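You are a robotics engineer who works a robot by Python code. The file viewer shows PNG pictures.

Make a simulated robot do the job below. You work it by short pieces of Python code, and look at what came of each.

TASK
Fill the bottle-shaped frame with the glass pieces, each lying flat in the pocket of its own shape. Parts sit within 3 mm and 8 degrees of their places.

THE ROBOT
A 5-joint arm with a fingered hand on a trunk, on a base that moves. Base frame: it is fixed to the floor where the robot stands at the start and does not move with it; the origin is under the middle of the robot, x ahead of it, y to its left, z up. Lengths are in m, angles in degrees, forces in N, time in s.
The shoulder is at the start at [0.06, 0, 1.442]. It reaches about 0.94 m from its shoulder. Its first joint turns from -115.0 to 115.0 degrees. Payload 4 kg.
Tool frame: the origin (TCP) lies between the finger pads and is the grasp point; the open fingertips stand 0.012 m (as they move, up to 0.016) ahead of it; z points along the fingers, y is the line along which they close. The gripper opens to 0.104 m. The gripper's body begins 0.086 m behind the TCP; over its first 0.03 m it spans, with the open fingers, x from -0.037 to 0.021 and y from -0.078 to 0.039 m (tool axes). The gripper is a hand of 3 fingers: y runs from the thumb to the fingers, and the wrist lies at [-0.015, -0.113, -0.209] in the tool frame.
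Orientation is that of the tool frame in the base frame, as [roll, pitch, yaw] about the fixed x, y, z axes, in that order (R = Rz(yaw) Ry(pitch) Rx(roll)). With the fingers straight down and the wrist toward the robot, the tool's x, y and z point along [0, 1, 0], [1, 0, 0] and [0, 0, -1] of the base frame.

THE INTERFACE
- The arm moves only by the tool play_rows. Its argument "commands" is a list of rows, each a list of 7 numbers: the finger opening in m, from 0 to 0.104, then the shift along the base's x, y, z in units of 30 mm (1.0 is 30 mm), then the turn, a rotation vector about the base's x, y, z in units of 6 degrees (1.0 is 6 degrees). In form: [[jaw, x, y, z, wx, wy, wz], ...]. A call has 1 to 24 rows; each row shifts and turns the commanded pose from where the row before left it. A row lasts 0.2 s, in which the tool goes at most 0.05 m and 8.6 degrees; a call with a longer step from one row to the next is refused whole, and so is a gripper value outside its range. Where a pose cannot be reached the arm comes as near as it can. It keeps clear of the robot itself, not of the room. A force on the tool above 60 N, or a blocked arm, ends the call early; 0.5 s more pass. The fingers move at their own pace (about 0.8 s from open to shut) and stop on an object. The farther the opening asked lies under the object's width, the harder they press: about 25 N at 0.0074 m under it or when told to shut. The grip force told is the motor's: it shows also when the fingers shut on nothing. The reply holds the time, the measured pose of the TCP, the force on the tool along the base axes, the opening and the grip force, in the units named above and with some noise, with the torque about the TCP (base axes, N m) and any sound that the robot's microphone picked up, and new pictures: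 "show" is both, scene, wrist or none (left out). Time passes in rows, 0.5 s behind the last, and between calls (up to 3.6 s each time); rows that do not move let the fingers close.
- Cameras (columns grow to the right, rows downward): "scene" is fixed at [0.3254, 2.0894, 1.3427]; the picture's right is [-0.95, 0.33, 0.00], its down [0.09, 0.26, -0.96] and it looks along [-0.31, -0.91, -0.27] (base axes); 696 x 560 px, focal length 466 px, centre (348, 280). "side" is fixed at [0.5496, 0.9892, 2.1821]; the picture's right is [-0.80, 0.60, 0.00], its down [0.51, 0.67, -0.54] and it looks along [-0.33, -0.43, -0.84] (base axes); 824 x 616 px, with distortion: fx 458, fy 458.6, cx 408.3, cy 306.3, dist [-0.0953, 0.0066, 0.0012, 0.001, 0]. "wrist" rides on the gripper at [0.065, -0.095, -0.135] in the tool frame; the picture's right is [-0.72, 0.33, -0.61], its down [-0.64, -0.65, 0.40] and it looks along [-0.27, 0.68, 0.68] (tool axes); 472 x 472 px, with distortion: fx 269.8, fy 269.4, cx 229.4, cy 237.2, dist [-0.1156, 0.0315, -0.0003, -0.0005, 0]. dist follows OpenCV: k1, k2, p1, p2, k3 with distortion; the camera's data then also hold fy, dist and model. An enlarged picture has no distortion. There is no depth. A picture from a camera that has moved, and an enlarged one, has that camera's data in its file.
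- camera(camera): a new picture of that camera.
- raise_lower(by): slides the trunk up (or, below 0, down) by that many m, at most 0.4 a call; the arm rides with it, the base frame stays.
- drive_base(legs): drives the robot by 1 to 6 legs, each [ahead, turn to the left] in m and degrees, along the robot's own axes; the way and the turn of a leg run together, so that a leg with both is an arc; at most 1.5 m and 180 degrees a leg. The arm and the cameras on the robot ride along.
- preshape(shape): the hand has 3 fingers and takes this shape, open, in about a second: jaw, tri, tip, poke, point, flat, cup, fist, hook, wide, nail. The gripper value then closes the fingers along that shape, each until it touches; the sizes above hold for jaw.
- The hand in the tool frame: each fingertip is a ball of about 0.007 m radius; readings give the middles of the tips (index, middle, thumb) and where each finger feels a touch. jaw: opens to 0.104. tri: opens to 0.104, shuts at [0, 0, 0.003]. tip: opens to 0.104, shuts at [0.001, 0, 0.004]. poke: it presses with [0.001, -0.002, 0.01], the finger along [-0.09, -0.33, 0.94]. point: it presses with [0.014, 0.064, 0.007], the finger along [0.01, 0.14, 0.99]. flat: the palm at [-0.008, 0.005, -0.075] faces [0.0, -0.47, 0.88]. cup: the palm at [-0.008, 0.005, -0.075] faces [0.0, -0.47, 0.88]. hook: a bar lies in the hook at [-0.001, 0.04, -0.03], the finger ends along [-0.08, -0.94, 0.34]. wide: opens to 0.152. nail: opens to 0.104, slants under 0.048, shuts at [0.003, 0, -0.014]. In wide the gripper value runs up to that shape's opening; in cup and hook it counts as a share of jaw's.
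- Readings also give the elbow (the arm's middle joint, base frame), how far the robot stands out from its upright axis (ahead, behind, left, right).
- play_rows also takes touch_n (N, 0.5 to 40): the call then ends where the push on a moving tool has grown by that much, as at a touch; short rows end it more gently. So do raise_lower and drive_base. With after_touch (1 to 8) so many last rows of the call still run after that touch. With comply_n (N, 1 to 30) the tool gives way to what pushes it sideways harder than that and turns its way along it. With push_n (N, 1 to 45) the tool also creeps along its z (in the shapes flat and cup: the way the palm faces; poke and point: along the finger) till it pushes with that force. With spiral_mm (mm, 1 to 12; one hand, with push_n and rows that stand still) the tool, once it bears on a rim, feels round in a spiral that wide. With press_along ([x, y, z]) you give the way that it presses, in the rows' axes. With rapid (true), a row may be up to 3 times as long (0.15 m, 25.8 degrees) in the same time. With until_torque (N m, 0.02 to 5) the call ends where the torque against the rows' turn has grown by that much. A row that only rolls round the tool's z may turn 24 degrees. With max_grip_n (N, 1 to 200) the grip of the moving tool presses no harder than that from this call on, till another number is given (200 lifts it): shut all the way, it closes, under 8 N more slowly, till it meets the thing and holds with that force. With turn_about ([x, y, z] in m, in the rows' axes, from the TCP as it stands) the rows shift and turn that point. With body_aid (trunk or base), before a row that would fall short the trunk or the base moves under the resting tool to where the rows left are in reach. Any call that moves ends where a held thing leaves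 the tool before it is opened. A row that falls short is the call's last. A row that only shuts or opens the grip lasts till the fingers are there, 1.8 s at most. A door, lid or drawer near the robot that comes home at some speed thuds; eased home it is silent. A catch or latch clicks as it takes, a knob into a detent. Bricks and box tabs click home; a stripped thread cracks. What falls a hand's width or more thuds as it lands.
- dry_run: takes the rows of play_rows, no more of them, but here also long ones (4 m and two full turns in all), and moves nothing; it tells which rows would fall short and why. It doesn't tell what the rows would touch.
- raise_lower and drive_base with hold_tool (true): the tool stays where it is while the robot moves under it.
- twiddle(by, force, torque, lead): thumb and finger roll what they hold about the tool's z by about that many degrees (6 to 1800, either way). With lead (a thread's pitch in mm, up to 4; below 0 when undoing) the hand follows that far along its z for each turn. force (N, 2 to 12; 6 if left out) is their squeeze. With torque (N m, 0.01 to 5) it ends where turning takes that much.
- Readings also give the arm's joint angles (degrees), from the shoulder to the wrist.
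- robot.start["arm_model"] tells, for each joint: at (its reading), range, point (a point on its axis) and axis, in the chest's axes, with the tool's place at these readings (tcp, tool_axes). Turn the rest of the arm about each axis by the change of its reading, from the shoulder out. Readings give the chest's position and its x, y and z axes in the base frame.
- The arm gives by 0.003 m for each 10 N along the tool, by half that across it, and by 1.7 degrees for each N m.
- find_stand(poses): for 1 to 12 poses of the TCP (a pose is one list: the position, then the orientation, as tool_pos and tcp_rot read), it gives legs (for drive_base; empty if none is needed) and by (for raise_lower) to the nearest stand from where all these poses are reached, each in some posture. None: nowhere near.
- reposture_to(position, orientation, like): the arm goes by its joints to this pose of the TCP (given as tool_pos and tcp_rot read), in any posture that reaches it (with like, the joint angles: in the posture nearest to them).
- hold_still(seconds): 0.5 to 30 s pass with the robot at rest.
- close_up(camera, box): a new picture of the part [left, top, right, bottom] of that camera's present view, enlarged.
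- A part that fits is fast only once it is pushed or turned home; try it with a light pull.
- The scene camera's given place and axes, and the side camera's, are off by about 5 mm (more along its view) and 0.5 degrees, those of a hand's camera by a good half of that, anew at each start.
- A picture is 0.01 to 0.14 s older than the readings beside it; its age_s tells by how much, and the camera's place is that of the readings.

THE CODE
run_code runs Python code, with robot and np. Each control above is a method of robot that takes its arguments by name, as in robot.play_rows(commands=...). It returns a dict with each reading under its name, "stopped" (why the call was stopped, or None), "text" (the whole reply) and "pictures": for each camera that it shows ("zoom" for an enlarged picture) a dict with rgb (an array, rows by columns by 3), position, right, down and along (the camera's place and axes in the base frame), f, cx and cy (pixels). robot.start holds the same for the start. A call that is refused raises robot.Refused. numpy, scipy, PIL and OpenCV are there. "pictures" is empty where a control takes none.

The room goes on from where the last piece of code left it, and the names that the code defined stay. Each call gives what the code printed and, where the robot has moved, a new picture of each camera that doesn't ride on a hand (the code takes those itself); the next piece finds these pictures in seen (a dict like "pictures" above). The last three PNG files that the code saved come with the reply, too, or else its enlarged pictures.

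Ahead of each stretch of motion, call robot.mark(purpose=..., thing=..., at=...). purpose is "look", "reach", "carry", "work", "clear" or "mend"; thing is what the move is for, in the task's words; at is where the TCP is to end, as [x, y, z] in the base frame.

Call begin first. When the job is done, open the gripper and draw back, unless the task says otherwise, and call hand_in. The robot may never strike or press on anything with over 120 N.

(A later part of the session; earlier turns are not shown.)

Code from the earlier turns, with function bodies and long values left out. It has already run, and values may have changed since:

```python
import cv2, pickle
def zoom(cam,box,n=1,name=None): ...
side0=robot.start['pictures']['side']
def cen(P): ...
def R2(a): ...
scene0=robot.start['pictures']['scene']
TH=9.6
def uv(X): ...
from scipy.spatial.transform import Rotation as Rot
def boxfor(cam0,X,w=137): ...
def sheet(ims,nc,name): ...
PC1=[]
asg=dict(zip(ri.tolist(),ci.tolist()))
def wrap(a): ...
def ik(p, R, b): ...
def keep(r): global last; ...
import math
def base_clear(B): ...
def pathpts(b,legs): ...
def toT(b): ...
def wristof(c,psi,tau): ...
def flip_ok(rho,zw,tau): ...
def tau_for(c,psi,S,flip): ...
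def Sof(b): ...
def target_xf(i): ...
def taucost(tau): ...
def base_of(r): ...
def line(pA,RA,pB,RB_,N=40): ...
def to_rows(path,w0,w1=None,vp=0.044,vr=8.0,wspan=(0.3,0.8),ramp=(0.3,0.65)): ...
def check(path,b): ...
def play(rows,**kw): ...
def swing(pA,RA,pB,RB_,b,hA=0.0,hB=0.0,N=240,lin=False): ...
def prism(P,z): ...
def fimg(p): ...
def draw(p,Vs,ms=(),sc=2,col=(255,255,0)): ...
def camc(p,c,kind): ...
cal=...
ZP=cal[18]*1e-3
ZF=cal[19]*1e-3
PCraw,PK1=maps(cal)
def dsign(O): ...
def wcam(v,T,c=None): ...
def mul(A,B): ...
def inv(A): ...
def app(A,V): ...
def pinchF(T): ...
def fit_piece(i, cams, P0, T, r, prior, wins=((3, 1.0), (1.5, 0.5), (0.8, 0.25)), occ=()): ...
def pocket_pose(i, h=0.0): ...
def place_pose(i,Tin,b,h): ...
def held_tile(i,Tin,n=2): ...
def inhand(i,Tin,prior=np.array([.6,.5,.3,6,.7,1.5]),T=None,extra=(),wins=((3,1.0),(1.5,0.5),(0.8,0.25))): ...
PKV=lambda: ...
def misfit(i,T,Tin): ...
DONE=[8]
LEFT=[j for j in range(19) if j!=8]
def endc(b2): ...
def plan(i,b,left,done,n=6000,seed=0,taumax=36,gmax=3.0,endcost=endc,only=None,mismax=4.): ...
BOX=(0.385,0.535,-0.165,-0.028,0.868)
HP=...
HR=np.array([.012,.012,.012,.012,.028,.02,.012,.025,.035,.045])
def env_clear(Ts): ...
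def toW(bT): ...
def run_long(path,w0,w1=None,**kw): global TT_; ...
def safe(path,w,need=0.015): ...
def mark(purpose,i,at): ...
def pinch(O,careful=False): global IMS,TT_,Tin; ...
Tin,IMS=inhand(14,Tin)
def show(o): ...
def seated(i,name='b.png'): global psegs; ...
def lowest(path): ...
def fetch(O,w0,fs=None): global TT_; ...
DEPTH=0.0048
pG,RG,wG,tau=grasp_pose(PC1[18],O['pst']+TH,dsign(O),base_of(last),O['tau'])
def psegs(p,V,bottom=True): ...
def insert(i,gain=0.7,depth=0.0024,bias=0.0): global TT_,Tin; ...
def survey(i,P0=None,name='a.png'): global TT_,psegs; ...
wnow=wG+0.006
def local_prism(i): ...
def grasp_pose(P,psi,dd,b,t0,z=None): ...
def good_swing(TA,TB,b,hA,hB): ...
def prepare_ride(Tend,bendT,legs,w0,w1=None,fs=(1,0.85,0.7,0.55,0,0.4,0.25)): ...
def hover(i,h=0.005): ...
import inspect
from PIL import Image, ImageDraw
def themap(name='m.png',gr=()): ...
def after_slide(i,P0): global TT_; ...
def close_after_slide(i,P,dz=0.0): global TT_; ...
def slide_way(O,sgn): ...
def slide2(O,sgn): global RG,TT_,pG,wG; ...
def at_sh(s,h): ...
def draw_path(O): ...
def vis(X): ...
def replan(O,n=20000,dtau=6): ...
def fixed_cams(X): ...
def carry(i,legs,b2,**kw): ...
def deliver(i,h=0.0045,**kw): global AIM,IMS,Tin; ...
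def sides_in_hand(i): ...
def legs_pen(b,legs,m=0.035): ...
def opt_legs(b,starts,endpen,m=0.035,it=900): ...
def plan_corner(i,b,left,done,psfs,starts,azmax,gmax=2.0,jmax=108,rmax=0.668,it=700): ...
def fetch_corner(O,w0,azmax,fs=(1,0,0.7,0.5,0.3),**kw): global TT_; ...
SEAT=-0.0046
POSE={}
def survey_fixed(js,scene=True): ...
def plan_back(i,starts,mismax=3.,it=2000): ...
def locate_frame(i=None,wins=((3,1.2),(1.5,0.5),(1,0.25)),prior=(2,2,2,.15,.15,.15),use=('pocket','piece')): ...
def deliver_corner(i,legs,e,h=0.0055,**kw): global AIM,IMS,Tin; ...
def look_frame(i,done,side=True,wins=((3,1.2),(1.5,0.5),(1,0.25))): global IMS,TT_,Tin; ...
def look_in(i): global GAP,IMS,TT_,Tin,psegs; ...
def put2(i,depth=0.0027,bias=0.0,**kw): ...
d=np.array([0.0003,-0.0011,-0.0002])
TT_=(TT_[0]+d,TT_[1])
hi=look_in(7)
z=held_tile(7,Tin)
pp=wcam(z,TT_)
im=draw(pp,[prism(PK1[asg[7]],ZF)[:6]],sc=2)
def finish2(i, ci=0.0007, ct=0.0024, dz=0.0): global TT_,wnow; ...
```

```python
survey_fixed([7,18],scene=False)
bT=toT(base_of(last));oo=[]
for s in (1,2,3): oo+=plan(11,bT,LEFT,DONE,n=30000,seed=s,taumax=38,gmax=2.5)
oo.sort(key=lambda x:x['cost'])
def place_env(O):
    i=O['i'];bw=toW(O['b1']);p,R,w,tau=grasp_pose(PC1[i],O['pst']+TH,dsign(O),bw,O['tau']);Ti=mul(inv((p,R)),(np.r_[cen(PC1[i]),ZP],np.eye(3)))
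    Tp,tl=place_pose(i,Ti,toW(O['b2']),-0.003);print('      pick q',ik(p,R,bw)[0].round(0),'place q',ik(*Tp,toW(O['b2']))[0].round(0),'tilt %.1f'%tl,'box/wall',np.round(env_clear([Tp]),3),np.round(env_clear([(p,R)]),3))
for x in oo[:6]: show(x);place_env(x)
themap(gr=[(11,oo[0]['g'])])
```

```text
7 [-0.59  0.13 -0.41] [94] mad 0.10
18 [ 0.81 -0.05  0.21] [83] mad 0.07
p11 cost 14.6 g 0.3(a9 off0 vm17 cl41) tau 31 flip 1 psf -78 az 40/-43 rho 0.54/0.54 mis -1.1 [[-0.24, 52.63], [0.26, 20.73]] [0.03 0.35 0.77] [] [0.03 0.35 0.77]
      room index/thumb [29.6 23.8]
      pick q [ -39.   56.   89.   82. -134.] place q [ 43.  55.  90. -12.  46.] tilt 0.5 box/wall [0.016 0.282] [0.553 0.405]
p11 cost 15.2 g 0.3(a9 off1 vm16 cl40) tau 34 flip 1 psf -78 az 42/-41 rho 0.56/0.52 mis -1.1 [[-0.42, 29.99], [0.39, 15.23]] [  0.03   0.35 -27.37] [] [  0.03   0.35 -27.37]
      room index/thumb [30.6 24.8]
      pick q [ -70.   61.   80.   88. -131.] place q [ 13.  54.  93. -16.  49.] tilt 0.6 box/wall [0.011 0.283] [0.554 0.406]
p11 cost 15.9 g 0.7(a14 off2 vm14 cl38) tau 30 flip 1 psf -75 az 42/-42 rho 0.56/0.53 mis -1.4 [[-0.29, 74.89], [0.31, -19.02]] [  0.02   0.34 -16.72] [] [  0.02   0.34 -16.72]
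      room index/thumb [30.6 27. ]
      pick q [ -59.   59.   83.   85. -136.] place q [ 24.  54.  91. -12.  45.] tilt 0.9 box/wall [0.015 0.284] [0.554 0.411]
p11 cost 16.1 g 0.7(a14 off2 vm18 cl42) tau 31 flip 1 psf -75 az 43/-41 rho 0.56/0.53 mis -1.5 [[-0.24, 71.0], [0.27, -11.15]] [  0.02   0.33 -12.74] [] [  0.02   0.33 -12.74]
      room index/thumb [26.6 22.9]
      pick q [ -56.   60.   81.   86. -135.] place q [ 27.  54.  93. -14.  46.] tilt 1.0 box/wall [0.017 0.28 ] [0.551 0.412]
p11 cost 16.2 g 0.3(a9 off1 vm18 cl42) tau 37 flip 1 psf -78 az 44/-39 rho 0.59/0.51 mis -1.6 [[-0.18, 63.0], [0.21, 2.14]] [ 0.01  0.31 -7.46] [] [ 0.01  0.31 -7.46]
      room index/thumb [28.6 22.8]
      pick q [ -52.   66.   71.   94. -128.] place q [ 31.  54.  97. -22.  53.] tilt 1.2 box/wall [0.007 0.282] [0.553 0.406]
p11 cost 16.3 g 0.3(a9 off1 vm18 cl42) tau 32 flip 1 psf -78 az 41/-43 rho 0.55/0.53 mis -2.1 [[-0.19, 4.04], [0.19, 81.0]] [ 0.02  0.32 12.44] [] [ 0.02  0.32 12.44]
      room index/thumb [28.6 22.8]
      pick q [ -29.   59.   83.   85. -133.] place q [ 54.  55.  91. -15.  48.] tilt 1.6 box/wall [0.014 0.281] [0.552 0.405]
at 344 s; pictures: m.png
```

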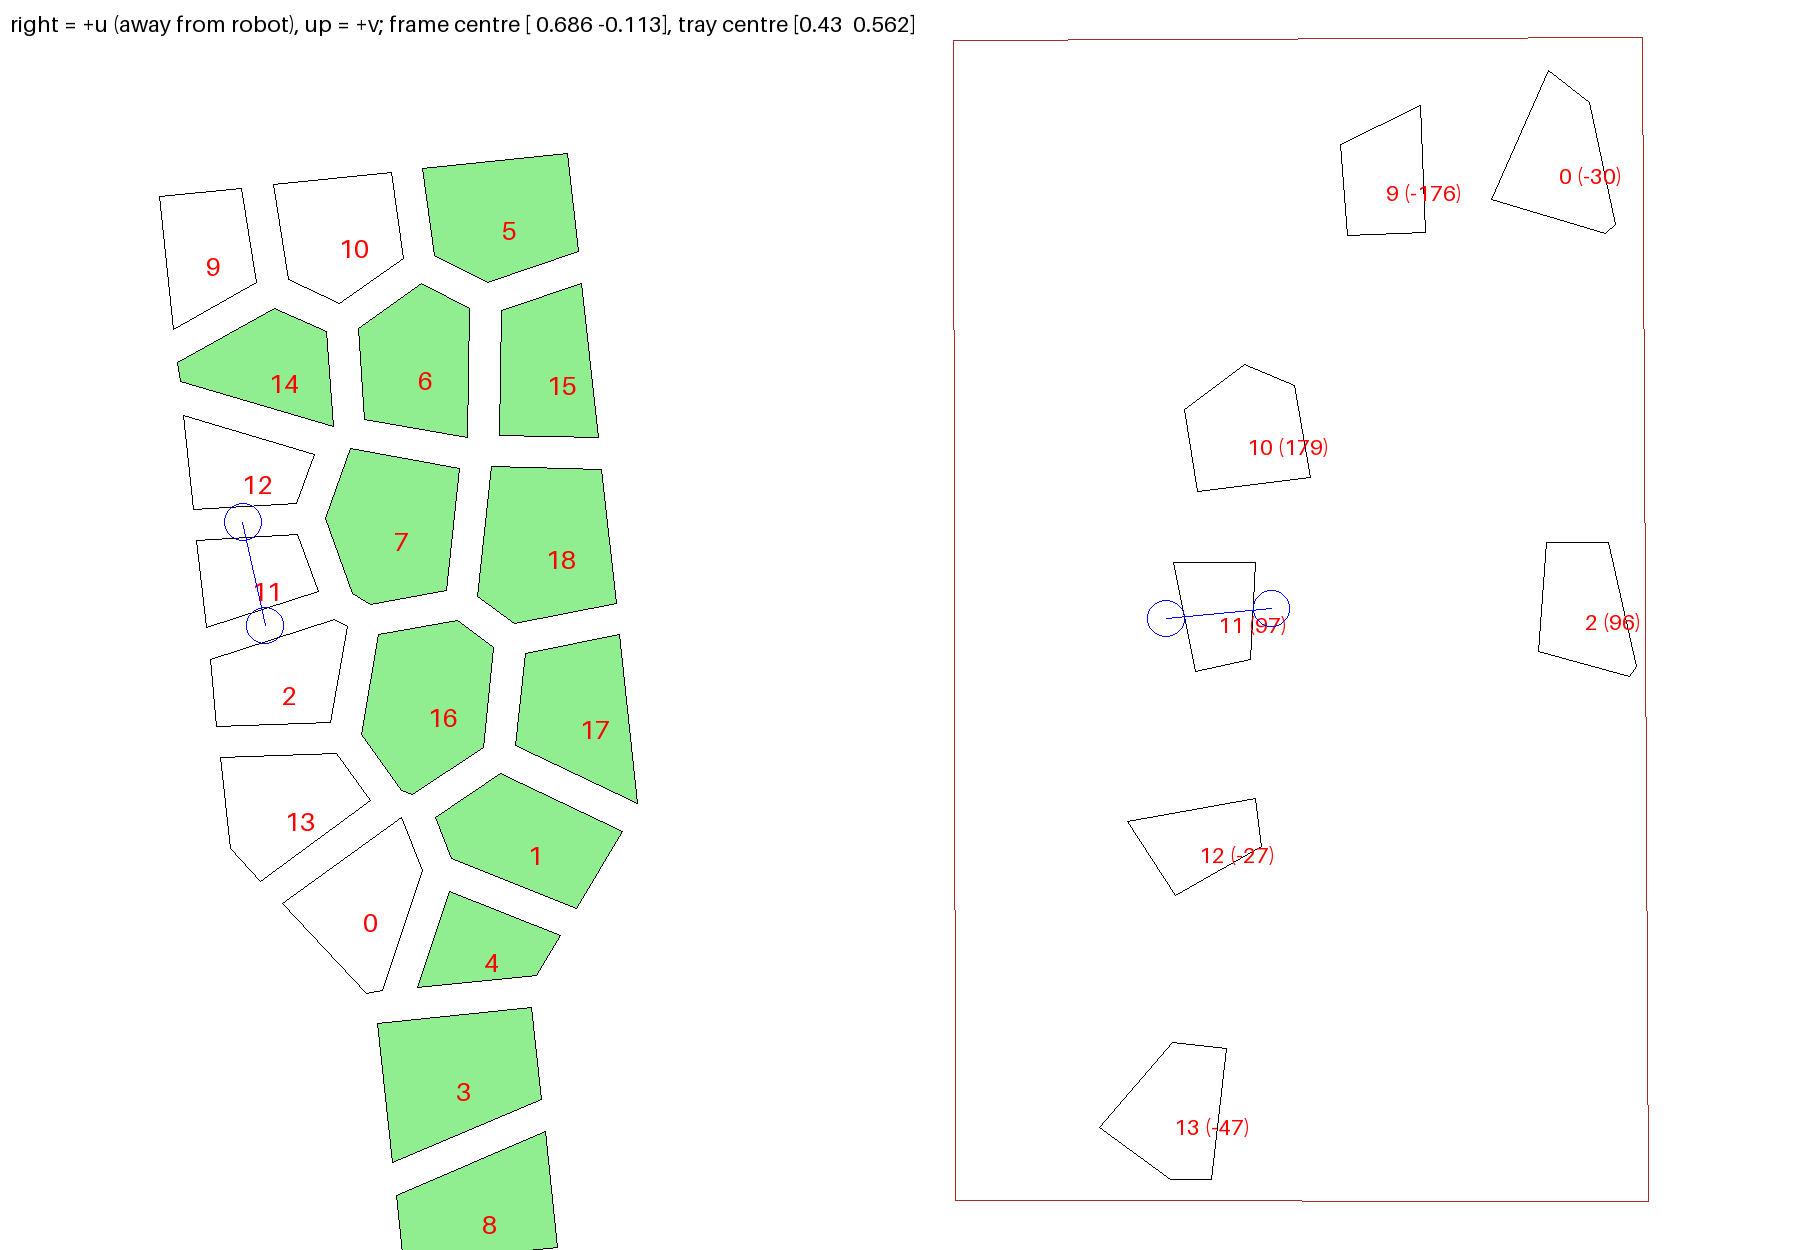

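```python
print(np.c_[HP,HR].round(3),BOX);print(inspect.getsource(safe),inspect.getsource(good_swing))
Bx=np.array([np.r_[R2(TH)@np.array([u,v]),z] for z in(BOX[4],0.7806) for u,v in((BOX[0],BOX[2]),(BOX[1],BOX[2]),(BOX[1],BOX[3]),(BOX[0],BOX[3]))])
ims=[]
for nm,c0,sz in(('side',side0,80),('scene',scene0,70)):
    c_=camc(zoom(nm,boxfor(c0,np.r_[R2(TH)@np.array([0.56,-0.07]),0.9],sz)),cal,nm);fimg(c_)
    P_=app(TT_,HP);rt,dn=np.array(c_['right']),np.array(c_['down'])
    circ=[np.array([p+r_*(np.cos(a)*rt+np.sin(a)*dn) for a in np.linspace(0,2*np.pi,20,endpoint=False)]) for p,r_ in zip(P_,HR)]
    ims.append(cv2.resize(draw(c_,[Bx[:4],Bx[4:]]+circ,sc=1),(900,720)))
sheet(ims,2,'a.png')
```

```text
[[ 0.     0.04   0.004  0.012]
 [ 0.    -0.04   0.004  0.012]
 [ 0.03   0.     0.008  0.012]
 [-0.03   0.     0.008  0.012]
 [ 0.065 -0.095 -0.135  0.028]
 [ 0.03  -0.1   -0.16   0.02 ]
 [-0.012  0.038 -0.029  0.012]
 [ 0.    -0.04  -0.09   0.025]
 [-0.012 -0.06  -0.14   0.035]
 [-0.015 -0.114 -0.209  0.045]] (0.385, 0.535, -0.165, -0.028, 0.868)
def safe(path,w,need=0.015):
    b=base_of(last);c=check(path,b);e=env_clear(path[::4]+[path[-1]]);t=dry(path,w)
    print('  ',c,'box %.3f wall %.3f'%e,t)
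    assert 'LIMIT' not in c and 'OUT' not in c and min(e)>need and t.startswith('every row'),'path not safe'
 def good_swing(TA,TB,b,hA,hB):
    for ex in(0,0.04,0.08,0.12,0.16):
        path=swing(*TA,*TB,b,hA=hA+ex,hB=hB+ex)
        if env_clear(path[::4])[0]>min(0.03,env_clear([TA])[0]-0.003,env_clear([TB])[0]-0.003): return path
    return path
at 344 s; pictures: a.png
```

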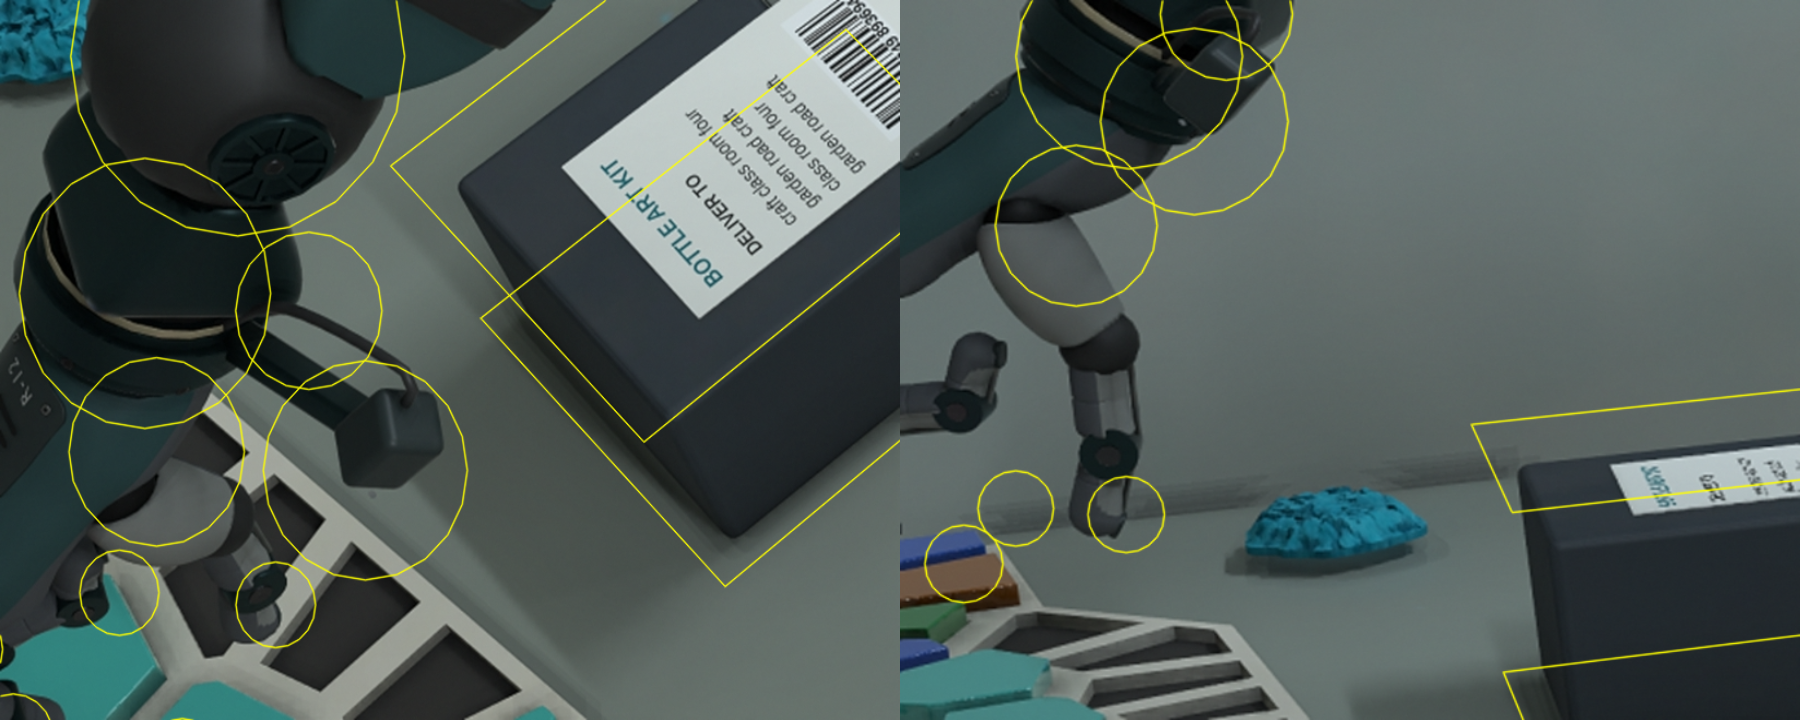

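```python
BOX=(0.392,0.528,-0.158,-0.035,0.861)
HP=np.vstack([HP,[-0.012,0.012,-0.092],[-0.012,0.035,-0.06],[-0.014,-0.02,-0.125]]);HR=np.r_[HR,0.028,0.018,0.03]
O=dict(oo[0]);g=O['g'];ct=uv((g['B1']+g['B2'])/2);th,ca,cb=target_xf(11);cf=uv(((np.array([g['B1'],g['B2']])-ca)@R2(th).T+cb).mean(0))
def info(e):
    S=Sof(e);tau=tau_for(ct,O['pst'],S,1)
    if tau is None: return None
    W,zw,a=wristof(ct,O['pst'],tau);Wf,_,af=wristof(cf,O['psf'],tau);d=Wf-S
    return tau,wrap(a+180),np.linalg.norm(W-S),af,np.linalg.norm(d),wrap(af-math.degrees(math.atan2(d[1],d[0]))),zw
def endpen(e):
    x=info(e)
    if x is None: return 300+100*np.linalg.norm(e[:2]-[0.02,0.34])
    tau,a,rho,af,rf,mis,zw=x
    return taucost(tau)*2+(mis/1.0)**2+max(0,abs(wrap(a-e[2]))-103)*2+max(0,abs(wrap(af-e[2]))-103)*2+(0 if flip_ok(rho,zw,tau) else 30)+endc(e)*0.7
res=opt_legs(bT,[np.ravel(x['l1']) for x in oo[:4]]+[[-0.12,20],[-0.3,30,0.25,10]],endpen,m=0.032,it=1500)
for c,legs,e in res: print(round(c,1),np.round(legs,2).tolist(),e.round(3),np.round(info(e),2) if info(e) else None,'clear %.3f'%base_clear(pathpts(bT,legs)))
c,legs,e=res[0];O.update(l1=legs,b1=e,b2=e,tau=info(e)[0]);place_env(O)
```

```text
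Traceback (most recent call last):
  File "code124", line 14, in opt_legs
    s=minimize(f,y,method='Nelder-Mead',options=dict(maxfev=it,xatol=0.01,fatol=0.002,initial_simplex=np.vstack([y,y+np.eye(len(y))*(0.6 if rep==0 else 0.25)])));y=s.x
  File "code124", line 11, in f
    legs=(y*sc).reshape(-1,2).tolist();p,e=legs_pen(b,legs,m);return legcost(legs)+p+endpen(e)
                                                                                     ~~~~~~^^^
  File "code136", line 13, in endpen
    return taucost(tau)*2+(mis/1.0)**2+max(0,abs(wrap(a-e[2]))-103)*2+max(0,abs(wrap(af-e[2]))-103)*2+(0 if flip_ok(rho,zw,tau) else 30)+endc(e)*0.7
                                                                                                            ~~~~~~~^^^^^^^^^^^^
  File "code14", line 42, in flip_ok
    d=math.hypot(rho,ZCH-zw);be=math.acos((d*d-L1*L1-L2*L2)/(2*L1*L2));a1=math.atan2(rho,zw-ZCH)-math.atan2(L2*math.sin(be),L1+L2*math.cos(be))
                                ~~~~~~~~~^^^^^^^^^^^^^^^^^^^^^^^^^^^^^
ValueError: math domain error
at 344 s; pictures: none, as the robot has not moved
```

```python
def endpen(e):
    x=info(e)
    if x is None: return 300+100*np.linalg.norm(e[:2]-[0.02,0.34])
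    tau,a,rho,af,rf,mis,zw=x
    return taucost(tau)*2+(mis/1.0)**2+max(0,abs(wrap(a-e[2]))-103)*2+max(0,abs(wrap(af-e[2]))-103)*2+(0 if rho<0.66 and flip_ok(rho,zw,tau) else 30)+endc(e)*0.7
res=opt_legs(bT,[np.ravel(x['l1']) for x in oo[:4]]+[[-0.12,20],[-0.3,30,0.25,10]],endpen,m=0.032,it=1500)
for c,legs,e in res: print(round(c,1),np.round(legs,2).tolist(),e.round(3),np.round(info(e),2) if info(e) else None,'clear %.3f'%base_clear(pathpts(bT,legs)))
c,legs,e=res[0];O.update(l1=legs,b1=e,b2=e,tau=info(e)[0]);place_env(O)
```

```text
10.3 [[-0.28, 33.15], [0.28, 34.99]] [ 0.033  0.355 -4.452] [ 32.02  40.53   0.54 -42.77   0.53  -0.21   0.97] clear 0.032
10.3 [[-0.28, 36.69], [0.28, 31.45]] [ 0.033  0.355 -4.45 ] [ 32.02  40.53   0.54 -42.77   0.53  -0.2    0.97] clear 0.032
10.3 [[-0.28, 37.32], [0.28, 30.81]] [ 0.033  0.355 -4.465] [ 32.    40.51   0.54 -42.78   0.53  -0.22   0.97] clear 0.032
10.3 [[-0.29, 24.34], [0.28, 43.73]] [ 0.033  0.355 -4.522] [ 32.02  40.53   0.54 -42.77   0.53  -0.21   0.97] clear 0.032
10.4 [[-0.23, 41.17], [0.25, 35.47]] [0.033 0.345 4.047] [ 32.06  40.56   0.54 -42.74   0.53  -0.2    0.97] clear 0.032
22.1 [[0.1, 118.9]] [ 0.013  0.207 46.304] [ 42.    47.     0.65 -36.3    0.48  -2.94   0.95] clear 0.032
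      pick q [ -45.   57.   88.   82. -134.] place q [ 38.  55.  91. -13.  46.] tilt -0.3 box/wall [0.021 0.281] [0.56  0.405]
at 344 s; pictures: none, as the robot has not moved
```

```python
fetch(O,wnow)
print(toT(base_of(last)),np.round(info(toT(base_of(last))),2))
```

```text
ride f 0.35 z 0.93 box 0.04 wall 0.33
   q min [-54.  52.  51.  29. -50.] max [-51.  63.  59.  62.  -4.] box 0.042 wall 0.218 every row is in reach
t 345.9 [0.5363, 0.008, 0.9315] [-147.3, 5.1, 127.0] F [0.4, -0.4, 0.9] w 0.0487 g 0.0 tips [-0.0003, 0.0315, 0.0039] [-0.0002, -0.032, 0.0026] q [-50.9, 52.4, 0.0, 58.1, 0.0, 62.8, -49.3] chest [ -0.1032   0.2108 -62.9916   1.0805] 
   read-aim [-0.63  0.02  1.5 ] [ 0.02  0.36 -0.17]
t 349.8 [0.4051, 0.8667, 0.9321] [-147.3, 5.1, -165.3] F [-0.5, 0.1, 0.5] w 0.0487 g 0.1 tips [-0.0003, 0.0315, 0.0039] [-0.0002, -0.032, 0.0026] q [-50.9, 52.5, 0.0, 57.8, 0.0, 63.0, -49.3] chest [-0.0257  0.3533  4.6347  1.0806] 
   landed [ 0.034  0.353 -4.965] error [ 1. -2.] -0.5 clear 0.031
grasp tau 32.9 w 26.6 open 38.6 [ -46.   57.   88.   83. -133.]
   q min [ -51.   48.   58.   63. -133.] max [-46.  55.  89.  87. -49.] box 0.560 wall 0.363 every row is in reach
t 353.1 [0.2984, 0.623, 0.8149] [-179.8, -33.1, -75.3] F [-1.1, -0.7, -0.3] w 0.038 g 0.1 tips [-0.0004, 0.0263, 0.0041] [0.0012, -0.0271, 0.003] q [-46.1, 54.9, 0.0, 88.5, 0.0, 84.5, -132.7] chest [-0.0259  0.3531  4.629   1.0806] 
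   read-aim [-0.14 -1.79 -0.28] [-0.19 -0.22 -0.19]
locate [ 0.43  0.23  0.59 -0.05 -0.01  0.05] sd [0.26 0.29 0.46 0.09 0.12 0.08] n 134 med 0.02 mad 0.07 out 0.00
   true-aim [ 0.05 -0.82 -0.09]
[ 0.0333  0.3525 -4.971 ] [ 32.52  40.9    0.54 -42.4    0.53   0.11   0.97]
at 353 s; pictures: scene, side, a.png
```

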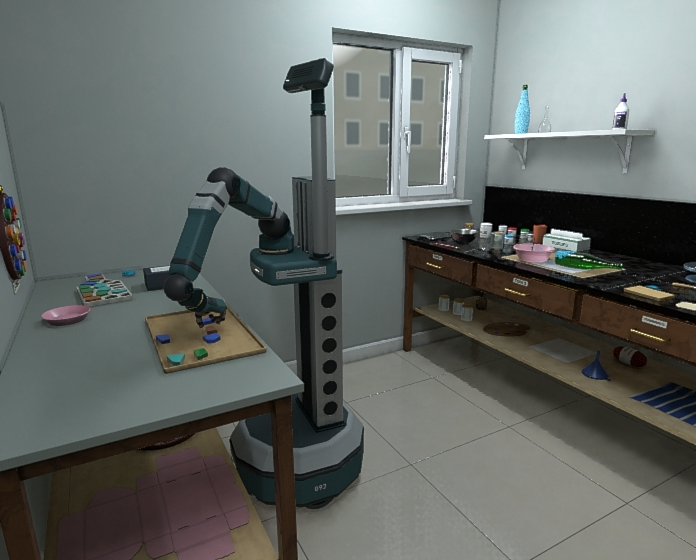

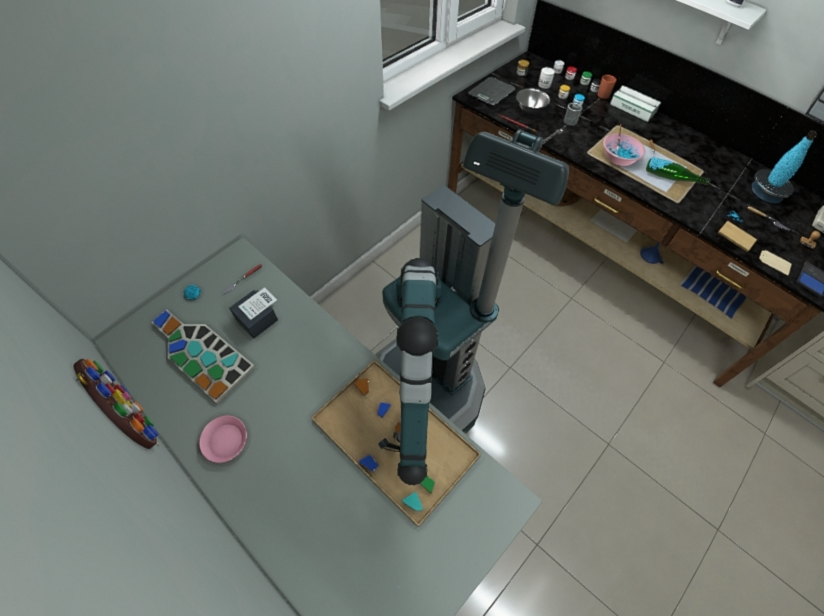

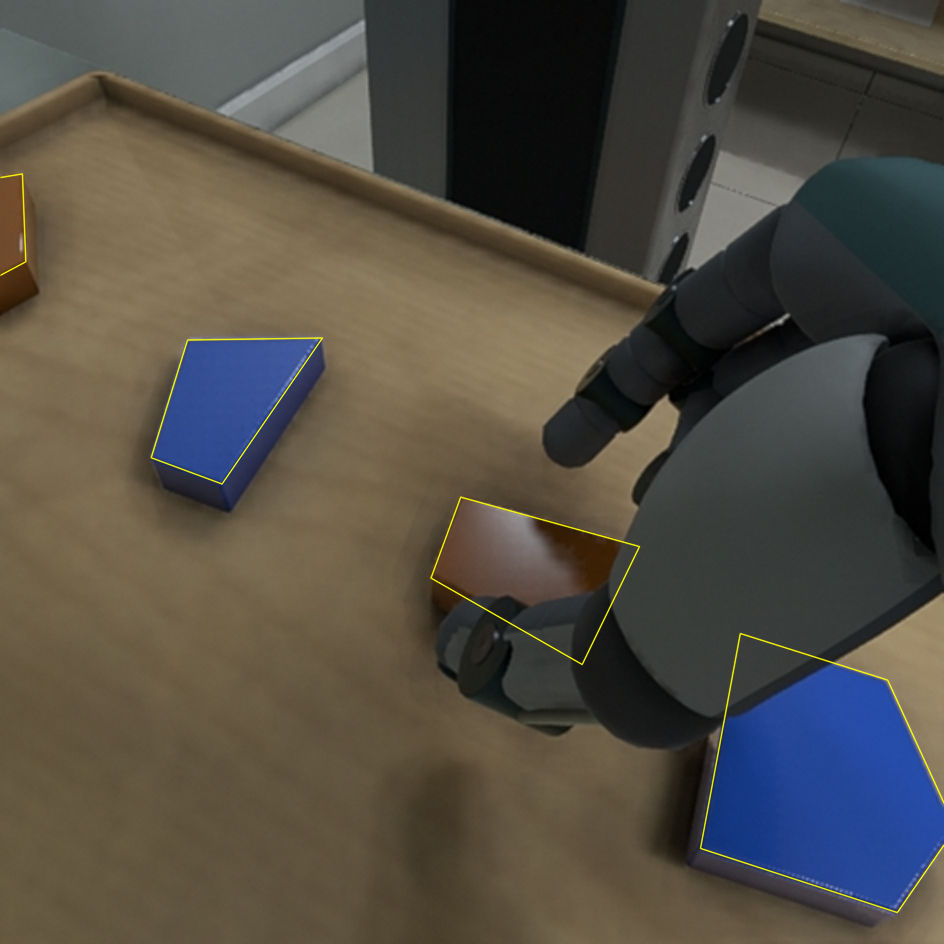

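```python
pinch(O);print(last['width'],wG)
```

```text
t 356.1 [0.298, 0.6253, 0.802] [179.6, -32.7, -74.6] F [0.3, -0.1, 0.7] w 0.0217 g 7.8 tips [-0.0007, 0.0173, 0.0039] [0.0, -0.0198, 0.0034] q [-46.2, 57.0, 0.0, 87.4, 0.0, 83.7, -133.3] chest [-0.0259  0.3531  4.629   1.0806] 
   touch [[0.0007, 0.0129, 0.0049], None, [-0.0004, -0.0146, 0.003]]
locate [ 1.61  0.27 -0.39 -0.04 -0.02  0.04] sd [0.34 0.39 0.52 0.09 0.12 0.1 ] n 104 med -0.02 mad 0.11 out 0.00
   true-aim [0.57 0.86 1.6 ]
piece [-1.15 -1.15  0.05 -0.16  0.04 -0.55] sd [0.21 0.14 0.16 0.38 0.38 0.67] n [35, 27, 31] med 0.02 mad 0.05 out 0.04
   pinch height over underside 12.2
0.0217 0.02661945002885438
at 356 s; pictures: scene, side, c.png
```

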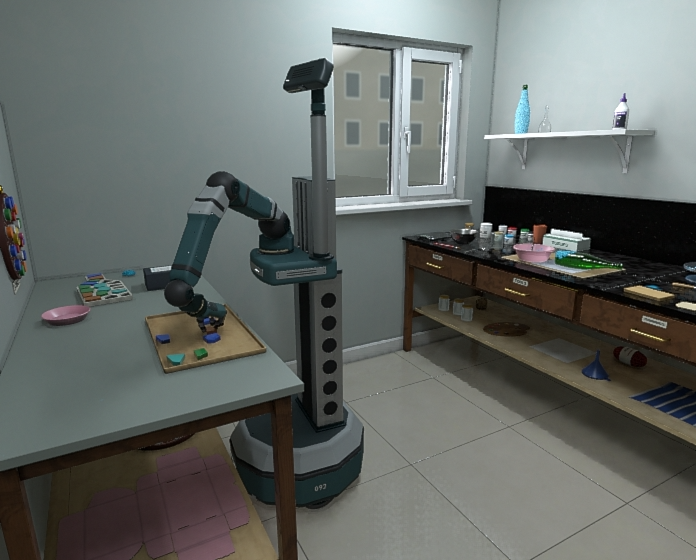

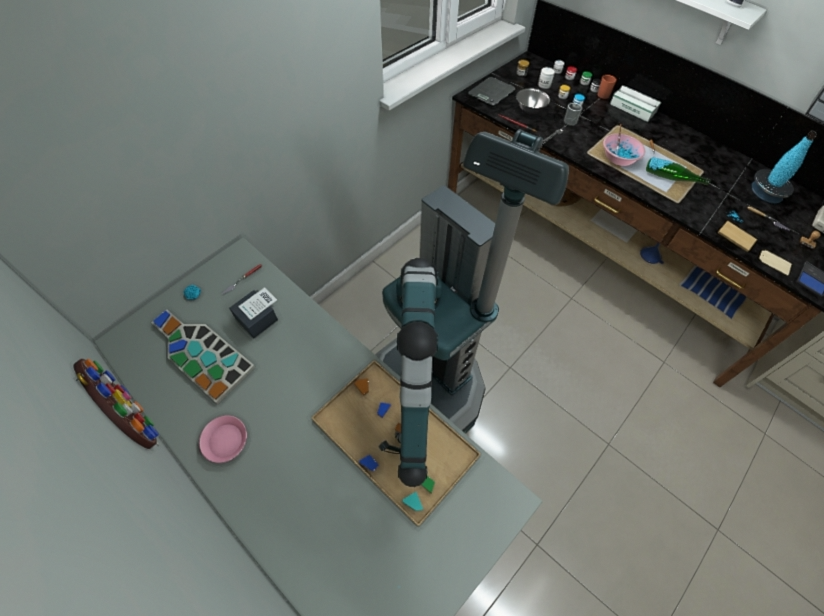

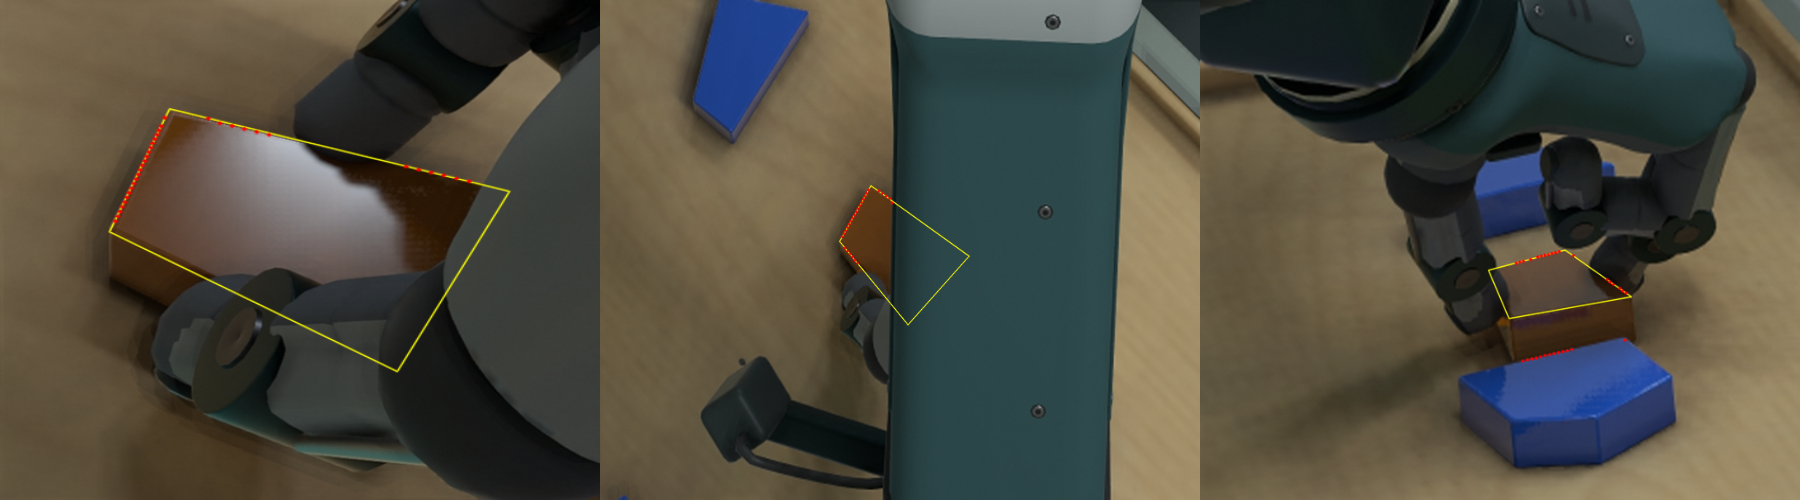

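```python
b=base_of(last);Tp,tl=place_pose(11,Tin,b,0.0055);print(tl,ik(*Tp,b)[0].round(0),env_clear([Tp]))
path=good_swing(TT_,Tp,b,max(0.0,0.90-TT_[0][2])*1.3,0.08);print(check(path,b),env_clear(path[::2]),len(to_rows(path,0.0,vp=0.048)),lowest(path).min(),max(p[0][2] for p in path))
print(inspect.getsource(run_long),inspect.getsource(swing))
```

```text
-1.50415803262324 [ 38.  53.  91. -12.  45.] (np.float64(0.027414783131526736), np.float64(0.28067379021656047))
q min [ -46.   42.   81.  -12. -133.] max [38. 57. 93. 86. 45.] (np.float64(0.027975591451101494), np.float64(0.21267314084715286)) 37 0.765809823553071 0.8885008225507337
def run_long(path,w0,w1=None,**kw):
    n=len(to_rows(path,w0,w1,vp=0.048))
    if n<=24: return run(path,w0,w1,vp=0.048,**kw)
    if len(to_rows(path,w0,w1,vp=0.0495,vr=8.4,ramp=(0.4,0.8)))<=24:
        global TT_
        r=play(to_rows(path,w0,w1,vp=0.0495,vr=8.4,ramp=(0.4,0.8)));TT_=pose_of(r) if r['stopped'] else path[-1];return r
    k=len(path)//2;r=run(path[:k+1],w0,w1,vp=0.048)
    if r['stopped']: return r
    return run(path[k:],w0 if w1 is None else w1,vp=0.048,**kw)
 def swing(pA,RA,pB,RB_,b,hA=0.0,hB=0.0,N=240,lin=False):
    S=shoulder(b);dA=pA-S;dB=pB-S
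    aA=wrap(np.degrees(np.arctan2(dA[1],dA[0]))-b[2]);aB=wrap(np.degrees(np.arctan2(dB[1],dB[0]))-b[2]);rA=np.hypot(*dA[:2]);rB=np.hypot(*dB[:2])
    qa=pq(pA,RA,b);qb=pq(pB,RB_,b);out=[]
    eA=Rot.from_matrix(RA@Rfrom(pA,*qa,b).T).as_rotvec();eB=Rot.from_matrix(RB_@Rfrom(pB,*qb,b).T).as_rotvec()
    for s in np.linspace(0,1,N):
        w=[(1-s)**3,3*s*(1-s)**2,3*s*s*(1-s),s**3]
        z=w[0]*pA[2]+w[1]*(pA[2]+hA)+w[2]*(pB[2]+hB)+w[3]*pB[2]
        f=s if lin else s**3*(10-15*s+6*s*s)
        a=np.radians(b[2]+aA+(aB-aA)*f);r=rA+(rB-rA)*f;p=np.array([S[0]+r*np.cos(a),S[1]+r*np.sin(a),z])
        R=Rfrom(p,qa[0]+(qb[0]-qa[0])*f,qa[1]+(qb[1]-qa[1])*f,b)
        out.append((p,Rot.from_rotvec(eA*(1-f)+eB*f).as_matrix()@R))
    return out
at 356 s; pictures: none, as the robot has not moved
```

```python
for hA,hB in((0.13,0.08),(0.2,0.16),(0.25,0.2),(0.3,0.2),(0.3,0.26)):
    path=swing(*TT_,*Tp,b,hA=hA,hB=hB);lw=lowest(path)
    print(hA,hB,check(path,b),np.round(env_clear(path[::2]),3),len(to_rows(path,0.0,vp=0.048)),'top %.3f'%max(p[0][2] for p in path),lw[::max(1,len(lw)//12)].round(3))
```

```text
0.13 0.08 q min [ -46.   42.   81.  -12. -133.] max [38. 57. 93. 86. 45.] [0.028 0.213] 37 top 0.889 [0.766 0.795 0.818 0.835 0.847 0.847 0.85  0.855 0.856 0.84  0.822 0.803]
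0.2 0.16 q min [ -46.   37.   79.  -12. -133.] max [38. 57. 93. 89. 45.] [0.029 0.213] 38 top 0.945 [0.766 0.811 0.848 0.876 0.896 0.901 0.906 0.91  0.907 0.883 0.854 0.821]
0.25 0.2 q min [ -46.   35.   77.  -12. -133.] max [38. 57. 93. 91. 45.] [0.029 0.213] 39 top 0.979 [0.766 0.823 0.868 0.903 0.927 0.934 0.94  0.942 0.936 0.907 0.871 0.83 ]
0.3 0.2 q min [ -46.   34.   76.  -12. -133.] max [38. 57. 93. 93. 45.] [0.029 0.213] 39 top 0.998 [0.766 0.833 0.885 0.924 0.949 0.955 0.958 0.957 0.947 0.914 0.874 0.83 ]
0.3 0.26 q min [ -46.   33.   74.  -12. -133.] max [38. 57. 93. 94. 45.] [0.029 0.213] 40 top 1.020 [0.766 0.834 0.889 0.932 0.962 0.974 0.981 0.983 0.973 0.939 0.895 0.843]
at 356 s; pictures: none, as the robot has not moved
```

```python
mark('carry',11,place_pose(11,Tin,b,-0.003)[0][0])
Tp,tl=place_pose(11,Tin,b,0.006)
path=swing(*TT_,*Tp,b,hA=0.16,hB=0.11);safe(path,0.0);run_long(path,0.0);AIM=TT_
look_frame(11,DONE,wins=((4,1.5),(2,0.6),(1,0.25)))
```

```text
q min [ -46.   40.   81.  -12. -133.] max [38. 57. 93. 87. 45.] box 0.028 wall 0.213 every row is in reach
t 360.6 [0.5641, 0.4271, 0.9102] [-143.0, 0.1, 141.9] F [0.6, -0.3, -0.1] w 0.0216 g 8.2 tips [-0.0007, 0.0173, 0.0039] [0.0, -0.0198, 0.0034] q [-4.3, 41.6, 0.0, 81.8, 0.0, 56.4, -43.0] chest [-0.0259  0.3529  4.629   1.0806] 
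   read-aim [-2.43  0.6  -1.35] [-0.06 -0.07 -0.25]
t 365.1 [0.6328, 0.0106, 0.8195] [179.8, -31.4, 22.5] F [-0.1, 0.0, -0.3] w 0.0215 g 8.7 tips [-0.0007, 0.0173, 0.0039] [0.0, -0.0198, 0.0034] q [37.6, 52.6, 0.0, 92.1, 0.0, -11.8, 45.3] chest [-0.0259  0.3528  4.629   1.0806] 
   read-aim [-2.68  0.13 -0.36] [ 0.16  0.11 -0.15]
locateF [ 0.17  1.12 -0.36  0.01  0.11 -0.03] sd [0.08 0.06 0.16 0.05 0.07 0.03] {'pocket': 247, 'piece': 495} med -0.07 mad 0.09 out 0.06
   true-aim [-2.65  0.9  -0.96] [ 0.16  0.22 -0.16]
piece [ 0.13  0.01 -0.4  -0.69 -0.41 -0.08] sd [0.21 0.12 0.22 0.91 0.53 0.62] n [39, 38, 34] med -0.02 mad 0.06 out 0.11
   off [-2.81  0.66  4.62] rot [-1.05  2.09 -0.24] gaps [-1.63  2.77  3.06 -0.38] low 3.9
at 365 s; pictures: scene, side, a.png
```

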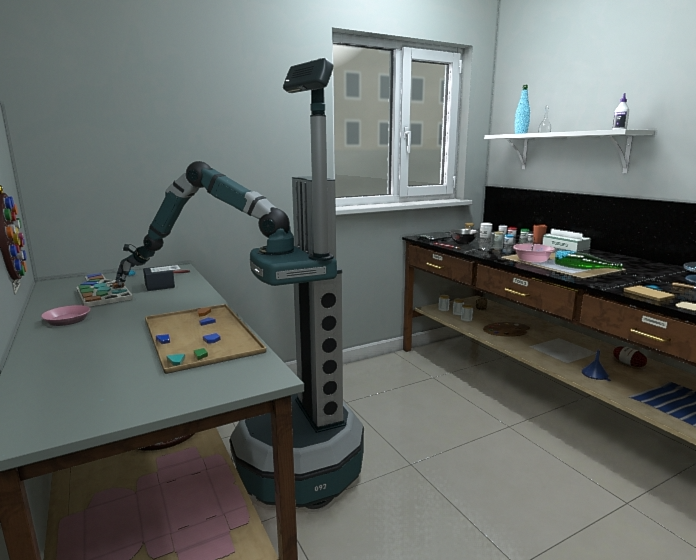

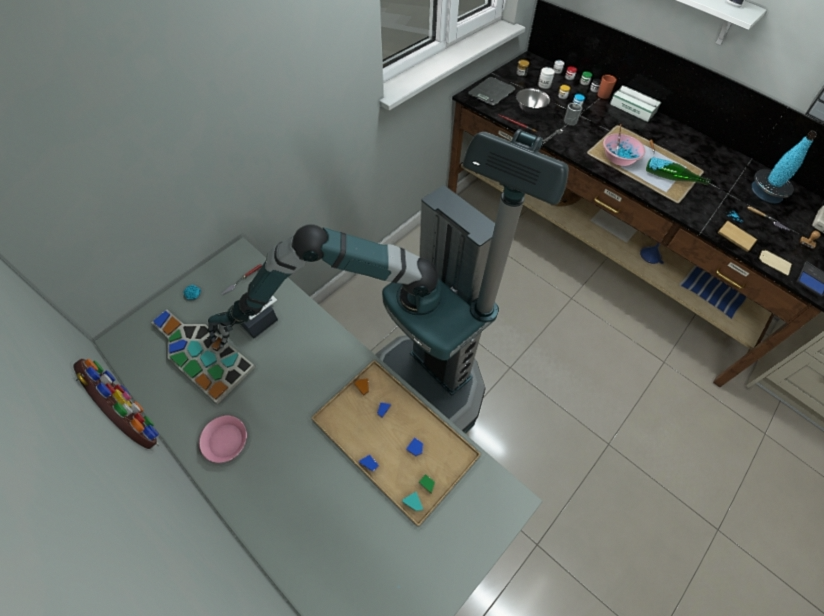

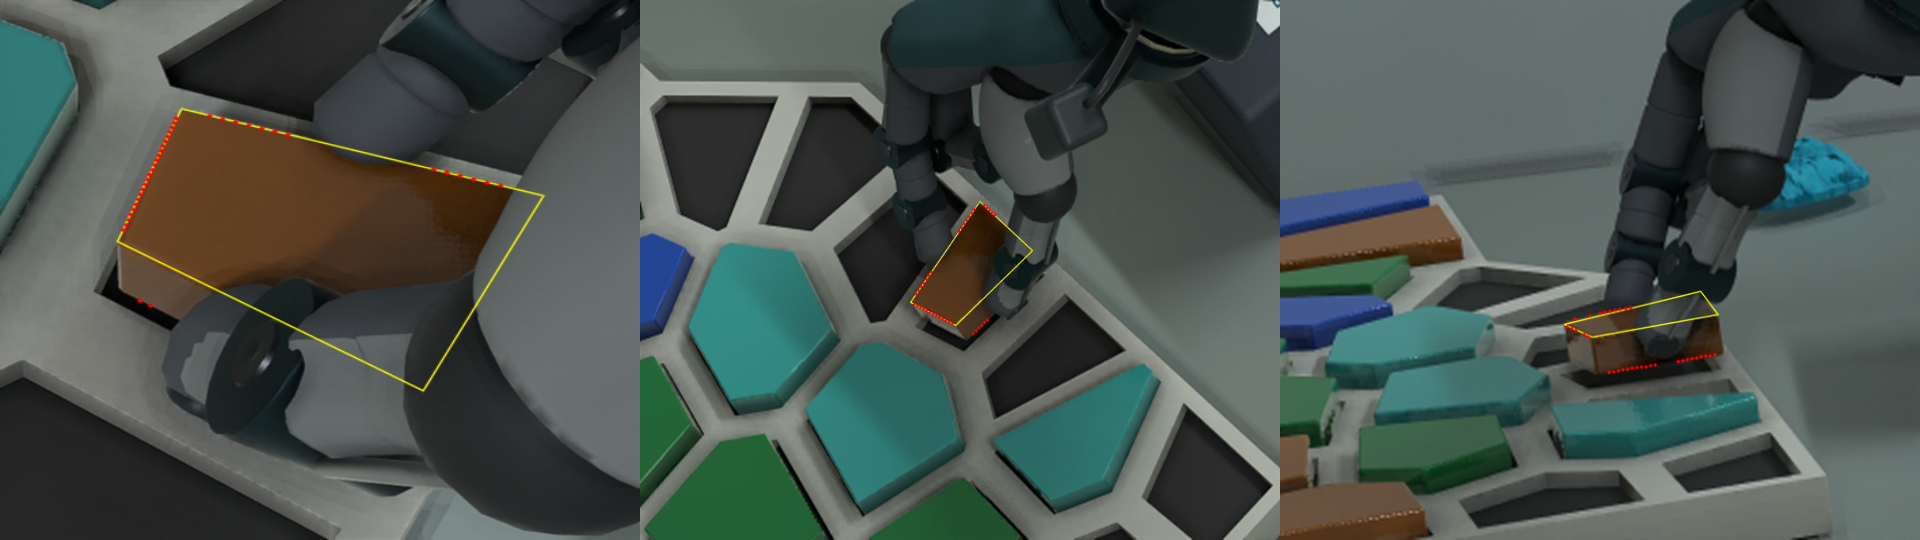

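```python
look_frame(11,DONE)
def closer(i,h=0.002,gain=0.8):
    global TT_,AIM
    Tp,tl=place_pose(i,Tin,base_of(last),h);d=Tp[0]-TT_[0];d[:2]*=gain;rv=np.degrees(Rot.from_matrix(Tp[1]@TT_[1].T).as_rotvec())
    if np.linalg.norm(rv)<0.5: rv*=0
    print('closer',(d*1e3).round(2),rv.round(2))
    play([[0.0,*map(float,d/0.03),*map(float,rv/6)],[0.0,0,0,0,0,0,0]]);TT_=(TT_[0]+d,Tp[1]);AIM=TT_
    r_=look_frame(i,DONE);AIM=(TT_[0]+0.5*(AIM[0]-TT_[0]),AIM[1]);return r_
closer(11,0.0028)
```

```text
locateF [ 0.16  1.12 -0.36  0.01  0.11 -0.03] sd [0.08 0.06 0.16 0.05 0.07 0.03] {'pocket': 248, 'piece': 495} med -0.06 mad 0.09 out 0.06
   true-aim [-0.  0.  0.] [0. 0. 0.]
piece [ 0.11 -0.   -0.23  0.39 -0.26  0.08] sd [0.21 0.12 0.18 0.74 0.52 0.6 ] n [39, 38, 32] med -0.02 mad 0.06 out 0.04
   off [-2.67  0.54  4.39] rot [-1.15  1.63 -0.17] gaps [-1.51  2.62  3.01 -0.2 ] low 3.8
closer [ 2.16 -0.52 -1.63] [0.3  0.43 0.16]
t 365.6 [0.6344, 0.0091, 0.8187] [-179.7, -31.1, 22.3] F [0.9, -0.1, -0.4] w 0.0215 g 7.9 tips [-0.0007, 0.0173, 0.0039] [0.0, -0.0198, 0.0034] q [37.6, 52.9, 0.0, 91.3, 0.0, -10.9, 45.2] chest [-0.0265  0.3519  4.629   1.0818] 
locateF [ 0.12  1.24 -0.16 -0.03  0.08  0.02] sd [0.08 0.06 0.16 0.05 0.07 0.03] {'pocket': 255, 'piece': 500} med -0.06 mad 0.09 out 0.06
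   true-aim [-0.61 -0.44  0.49] [-0.09  0.01 -0.09]
piece [-0.05 -0.1   0.05  0.31 -0.2   0.08] sd [0.21 0.12 0.18 0.73 0.52 0.6 ] n [39, 38, 34] med -0.03 mad 0.07 out 0.08
   off [-1.26 -0.37  3.28] rot [-1.01  1.69 -0.02] gaps [-0.36  1.22  2.24  1.04] low 2.7
at 366 s; pictures: scene, side, a.png
```

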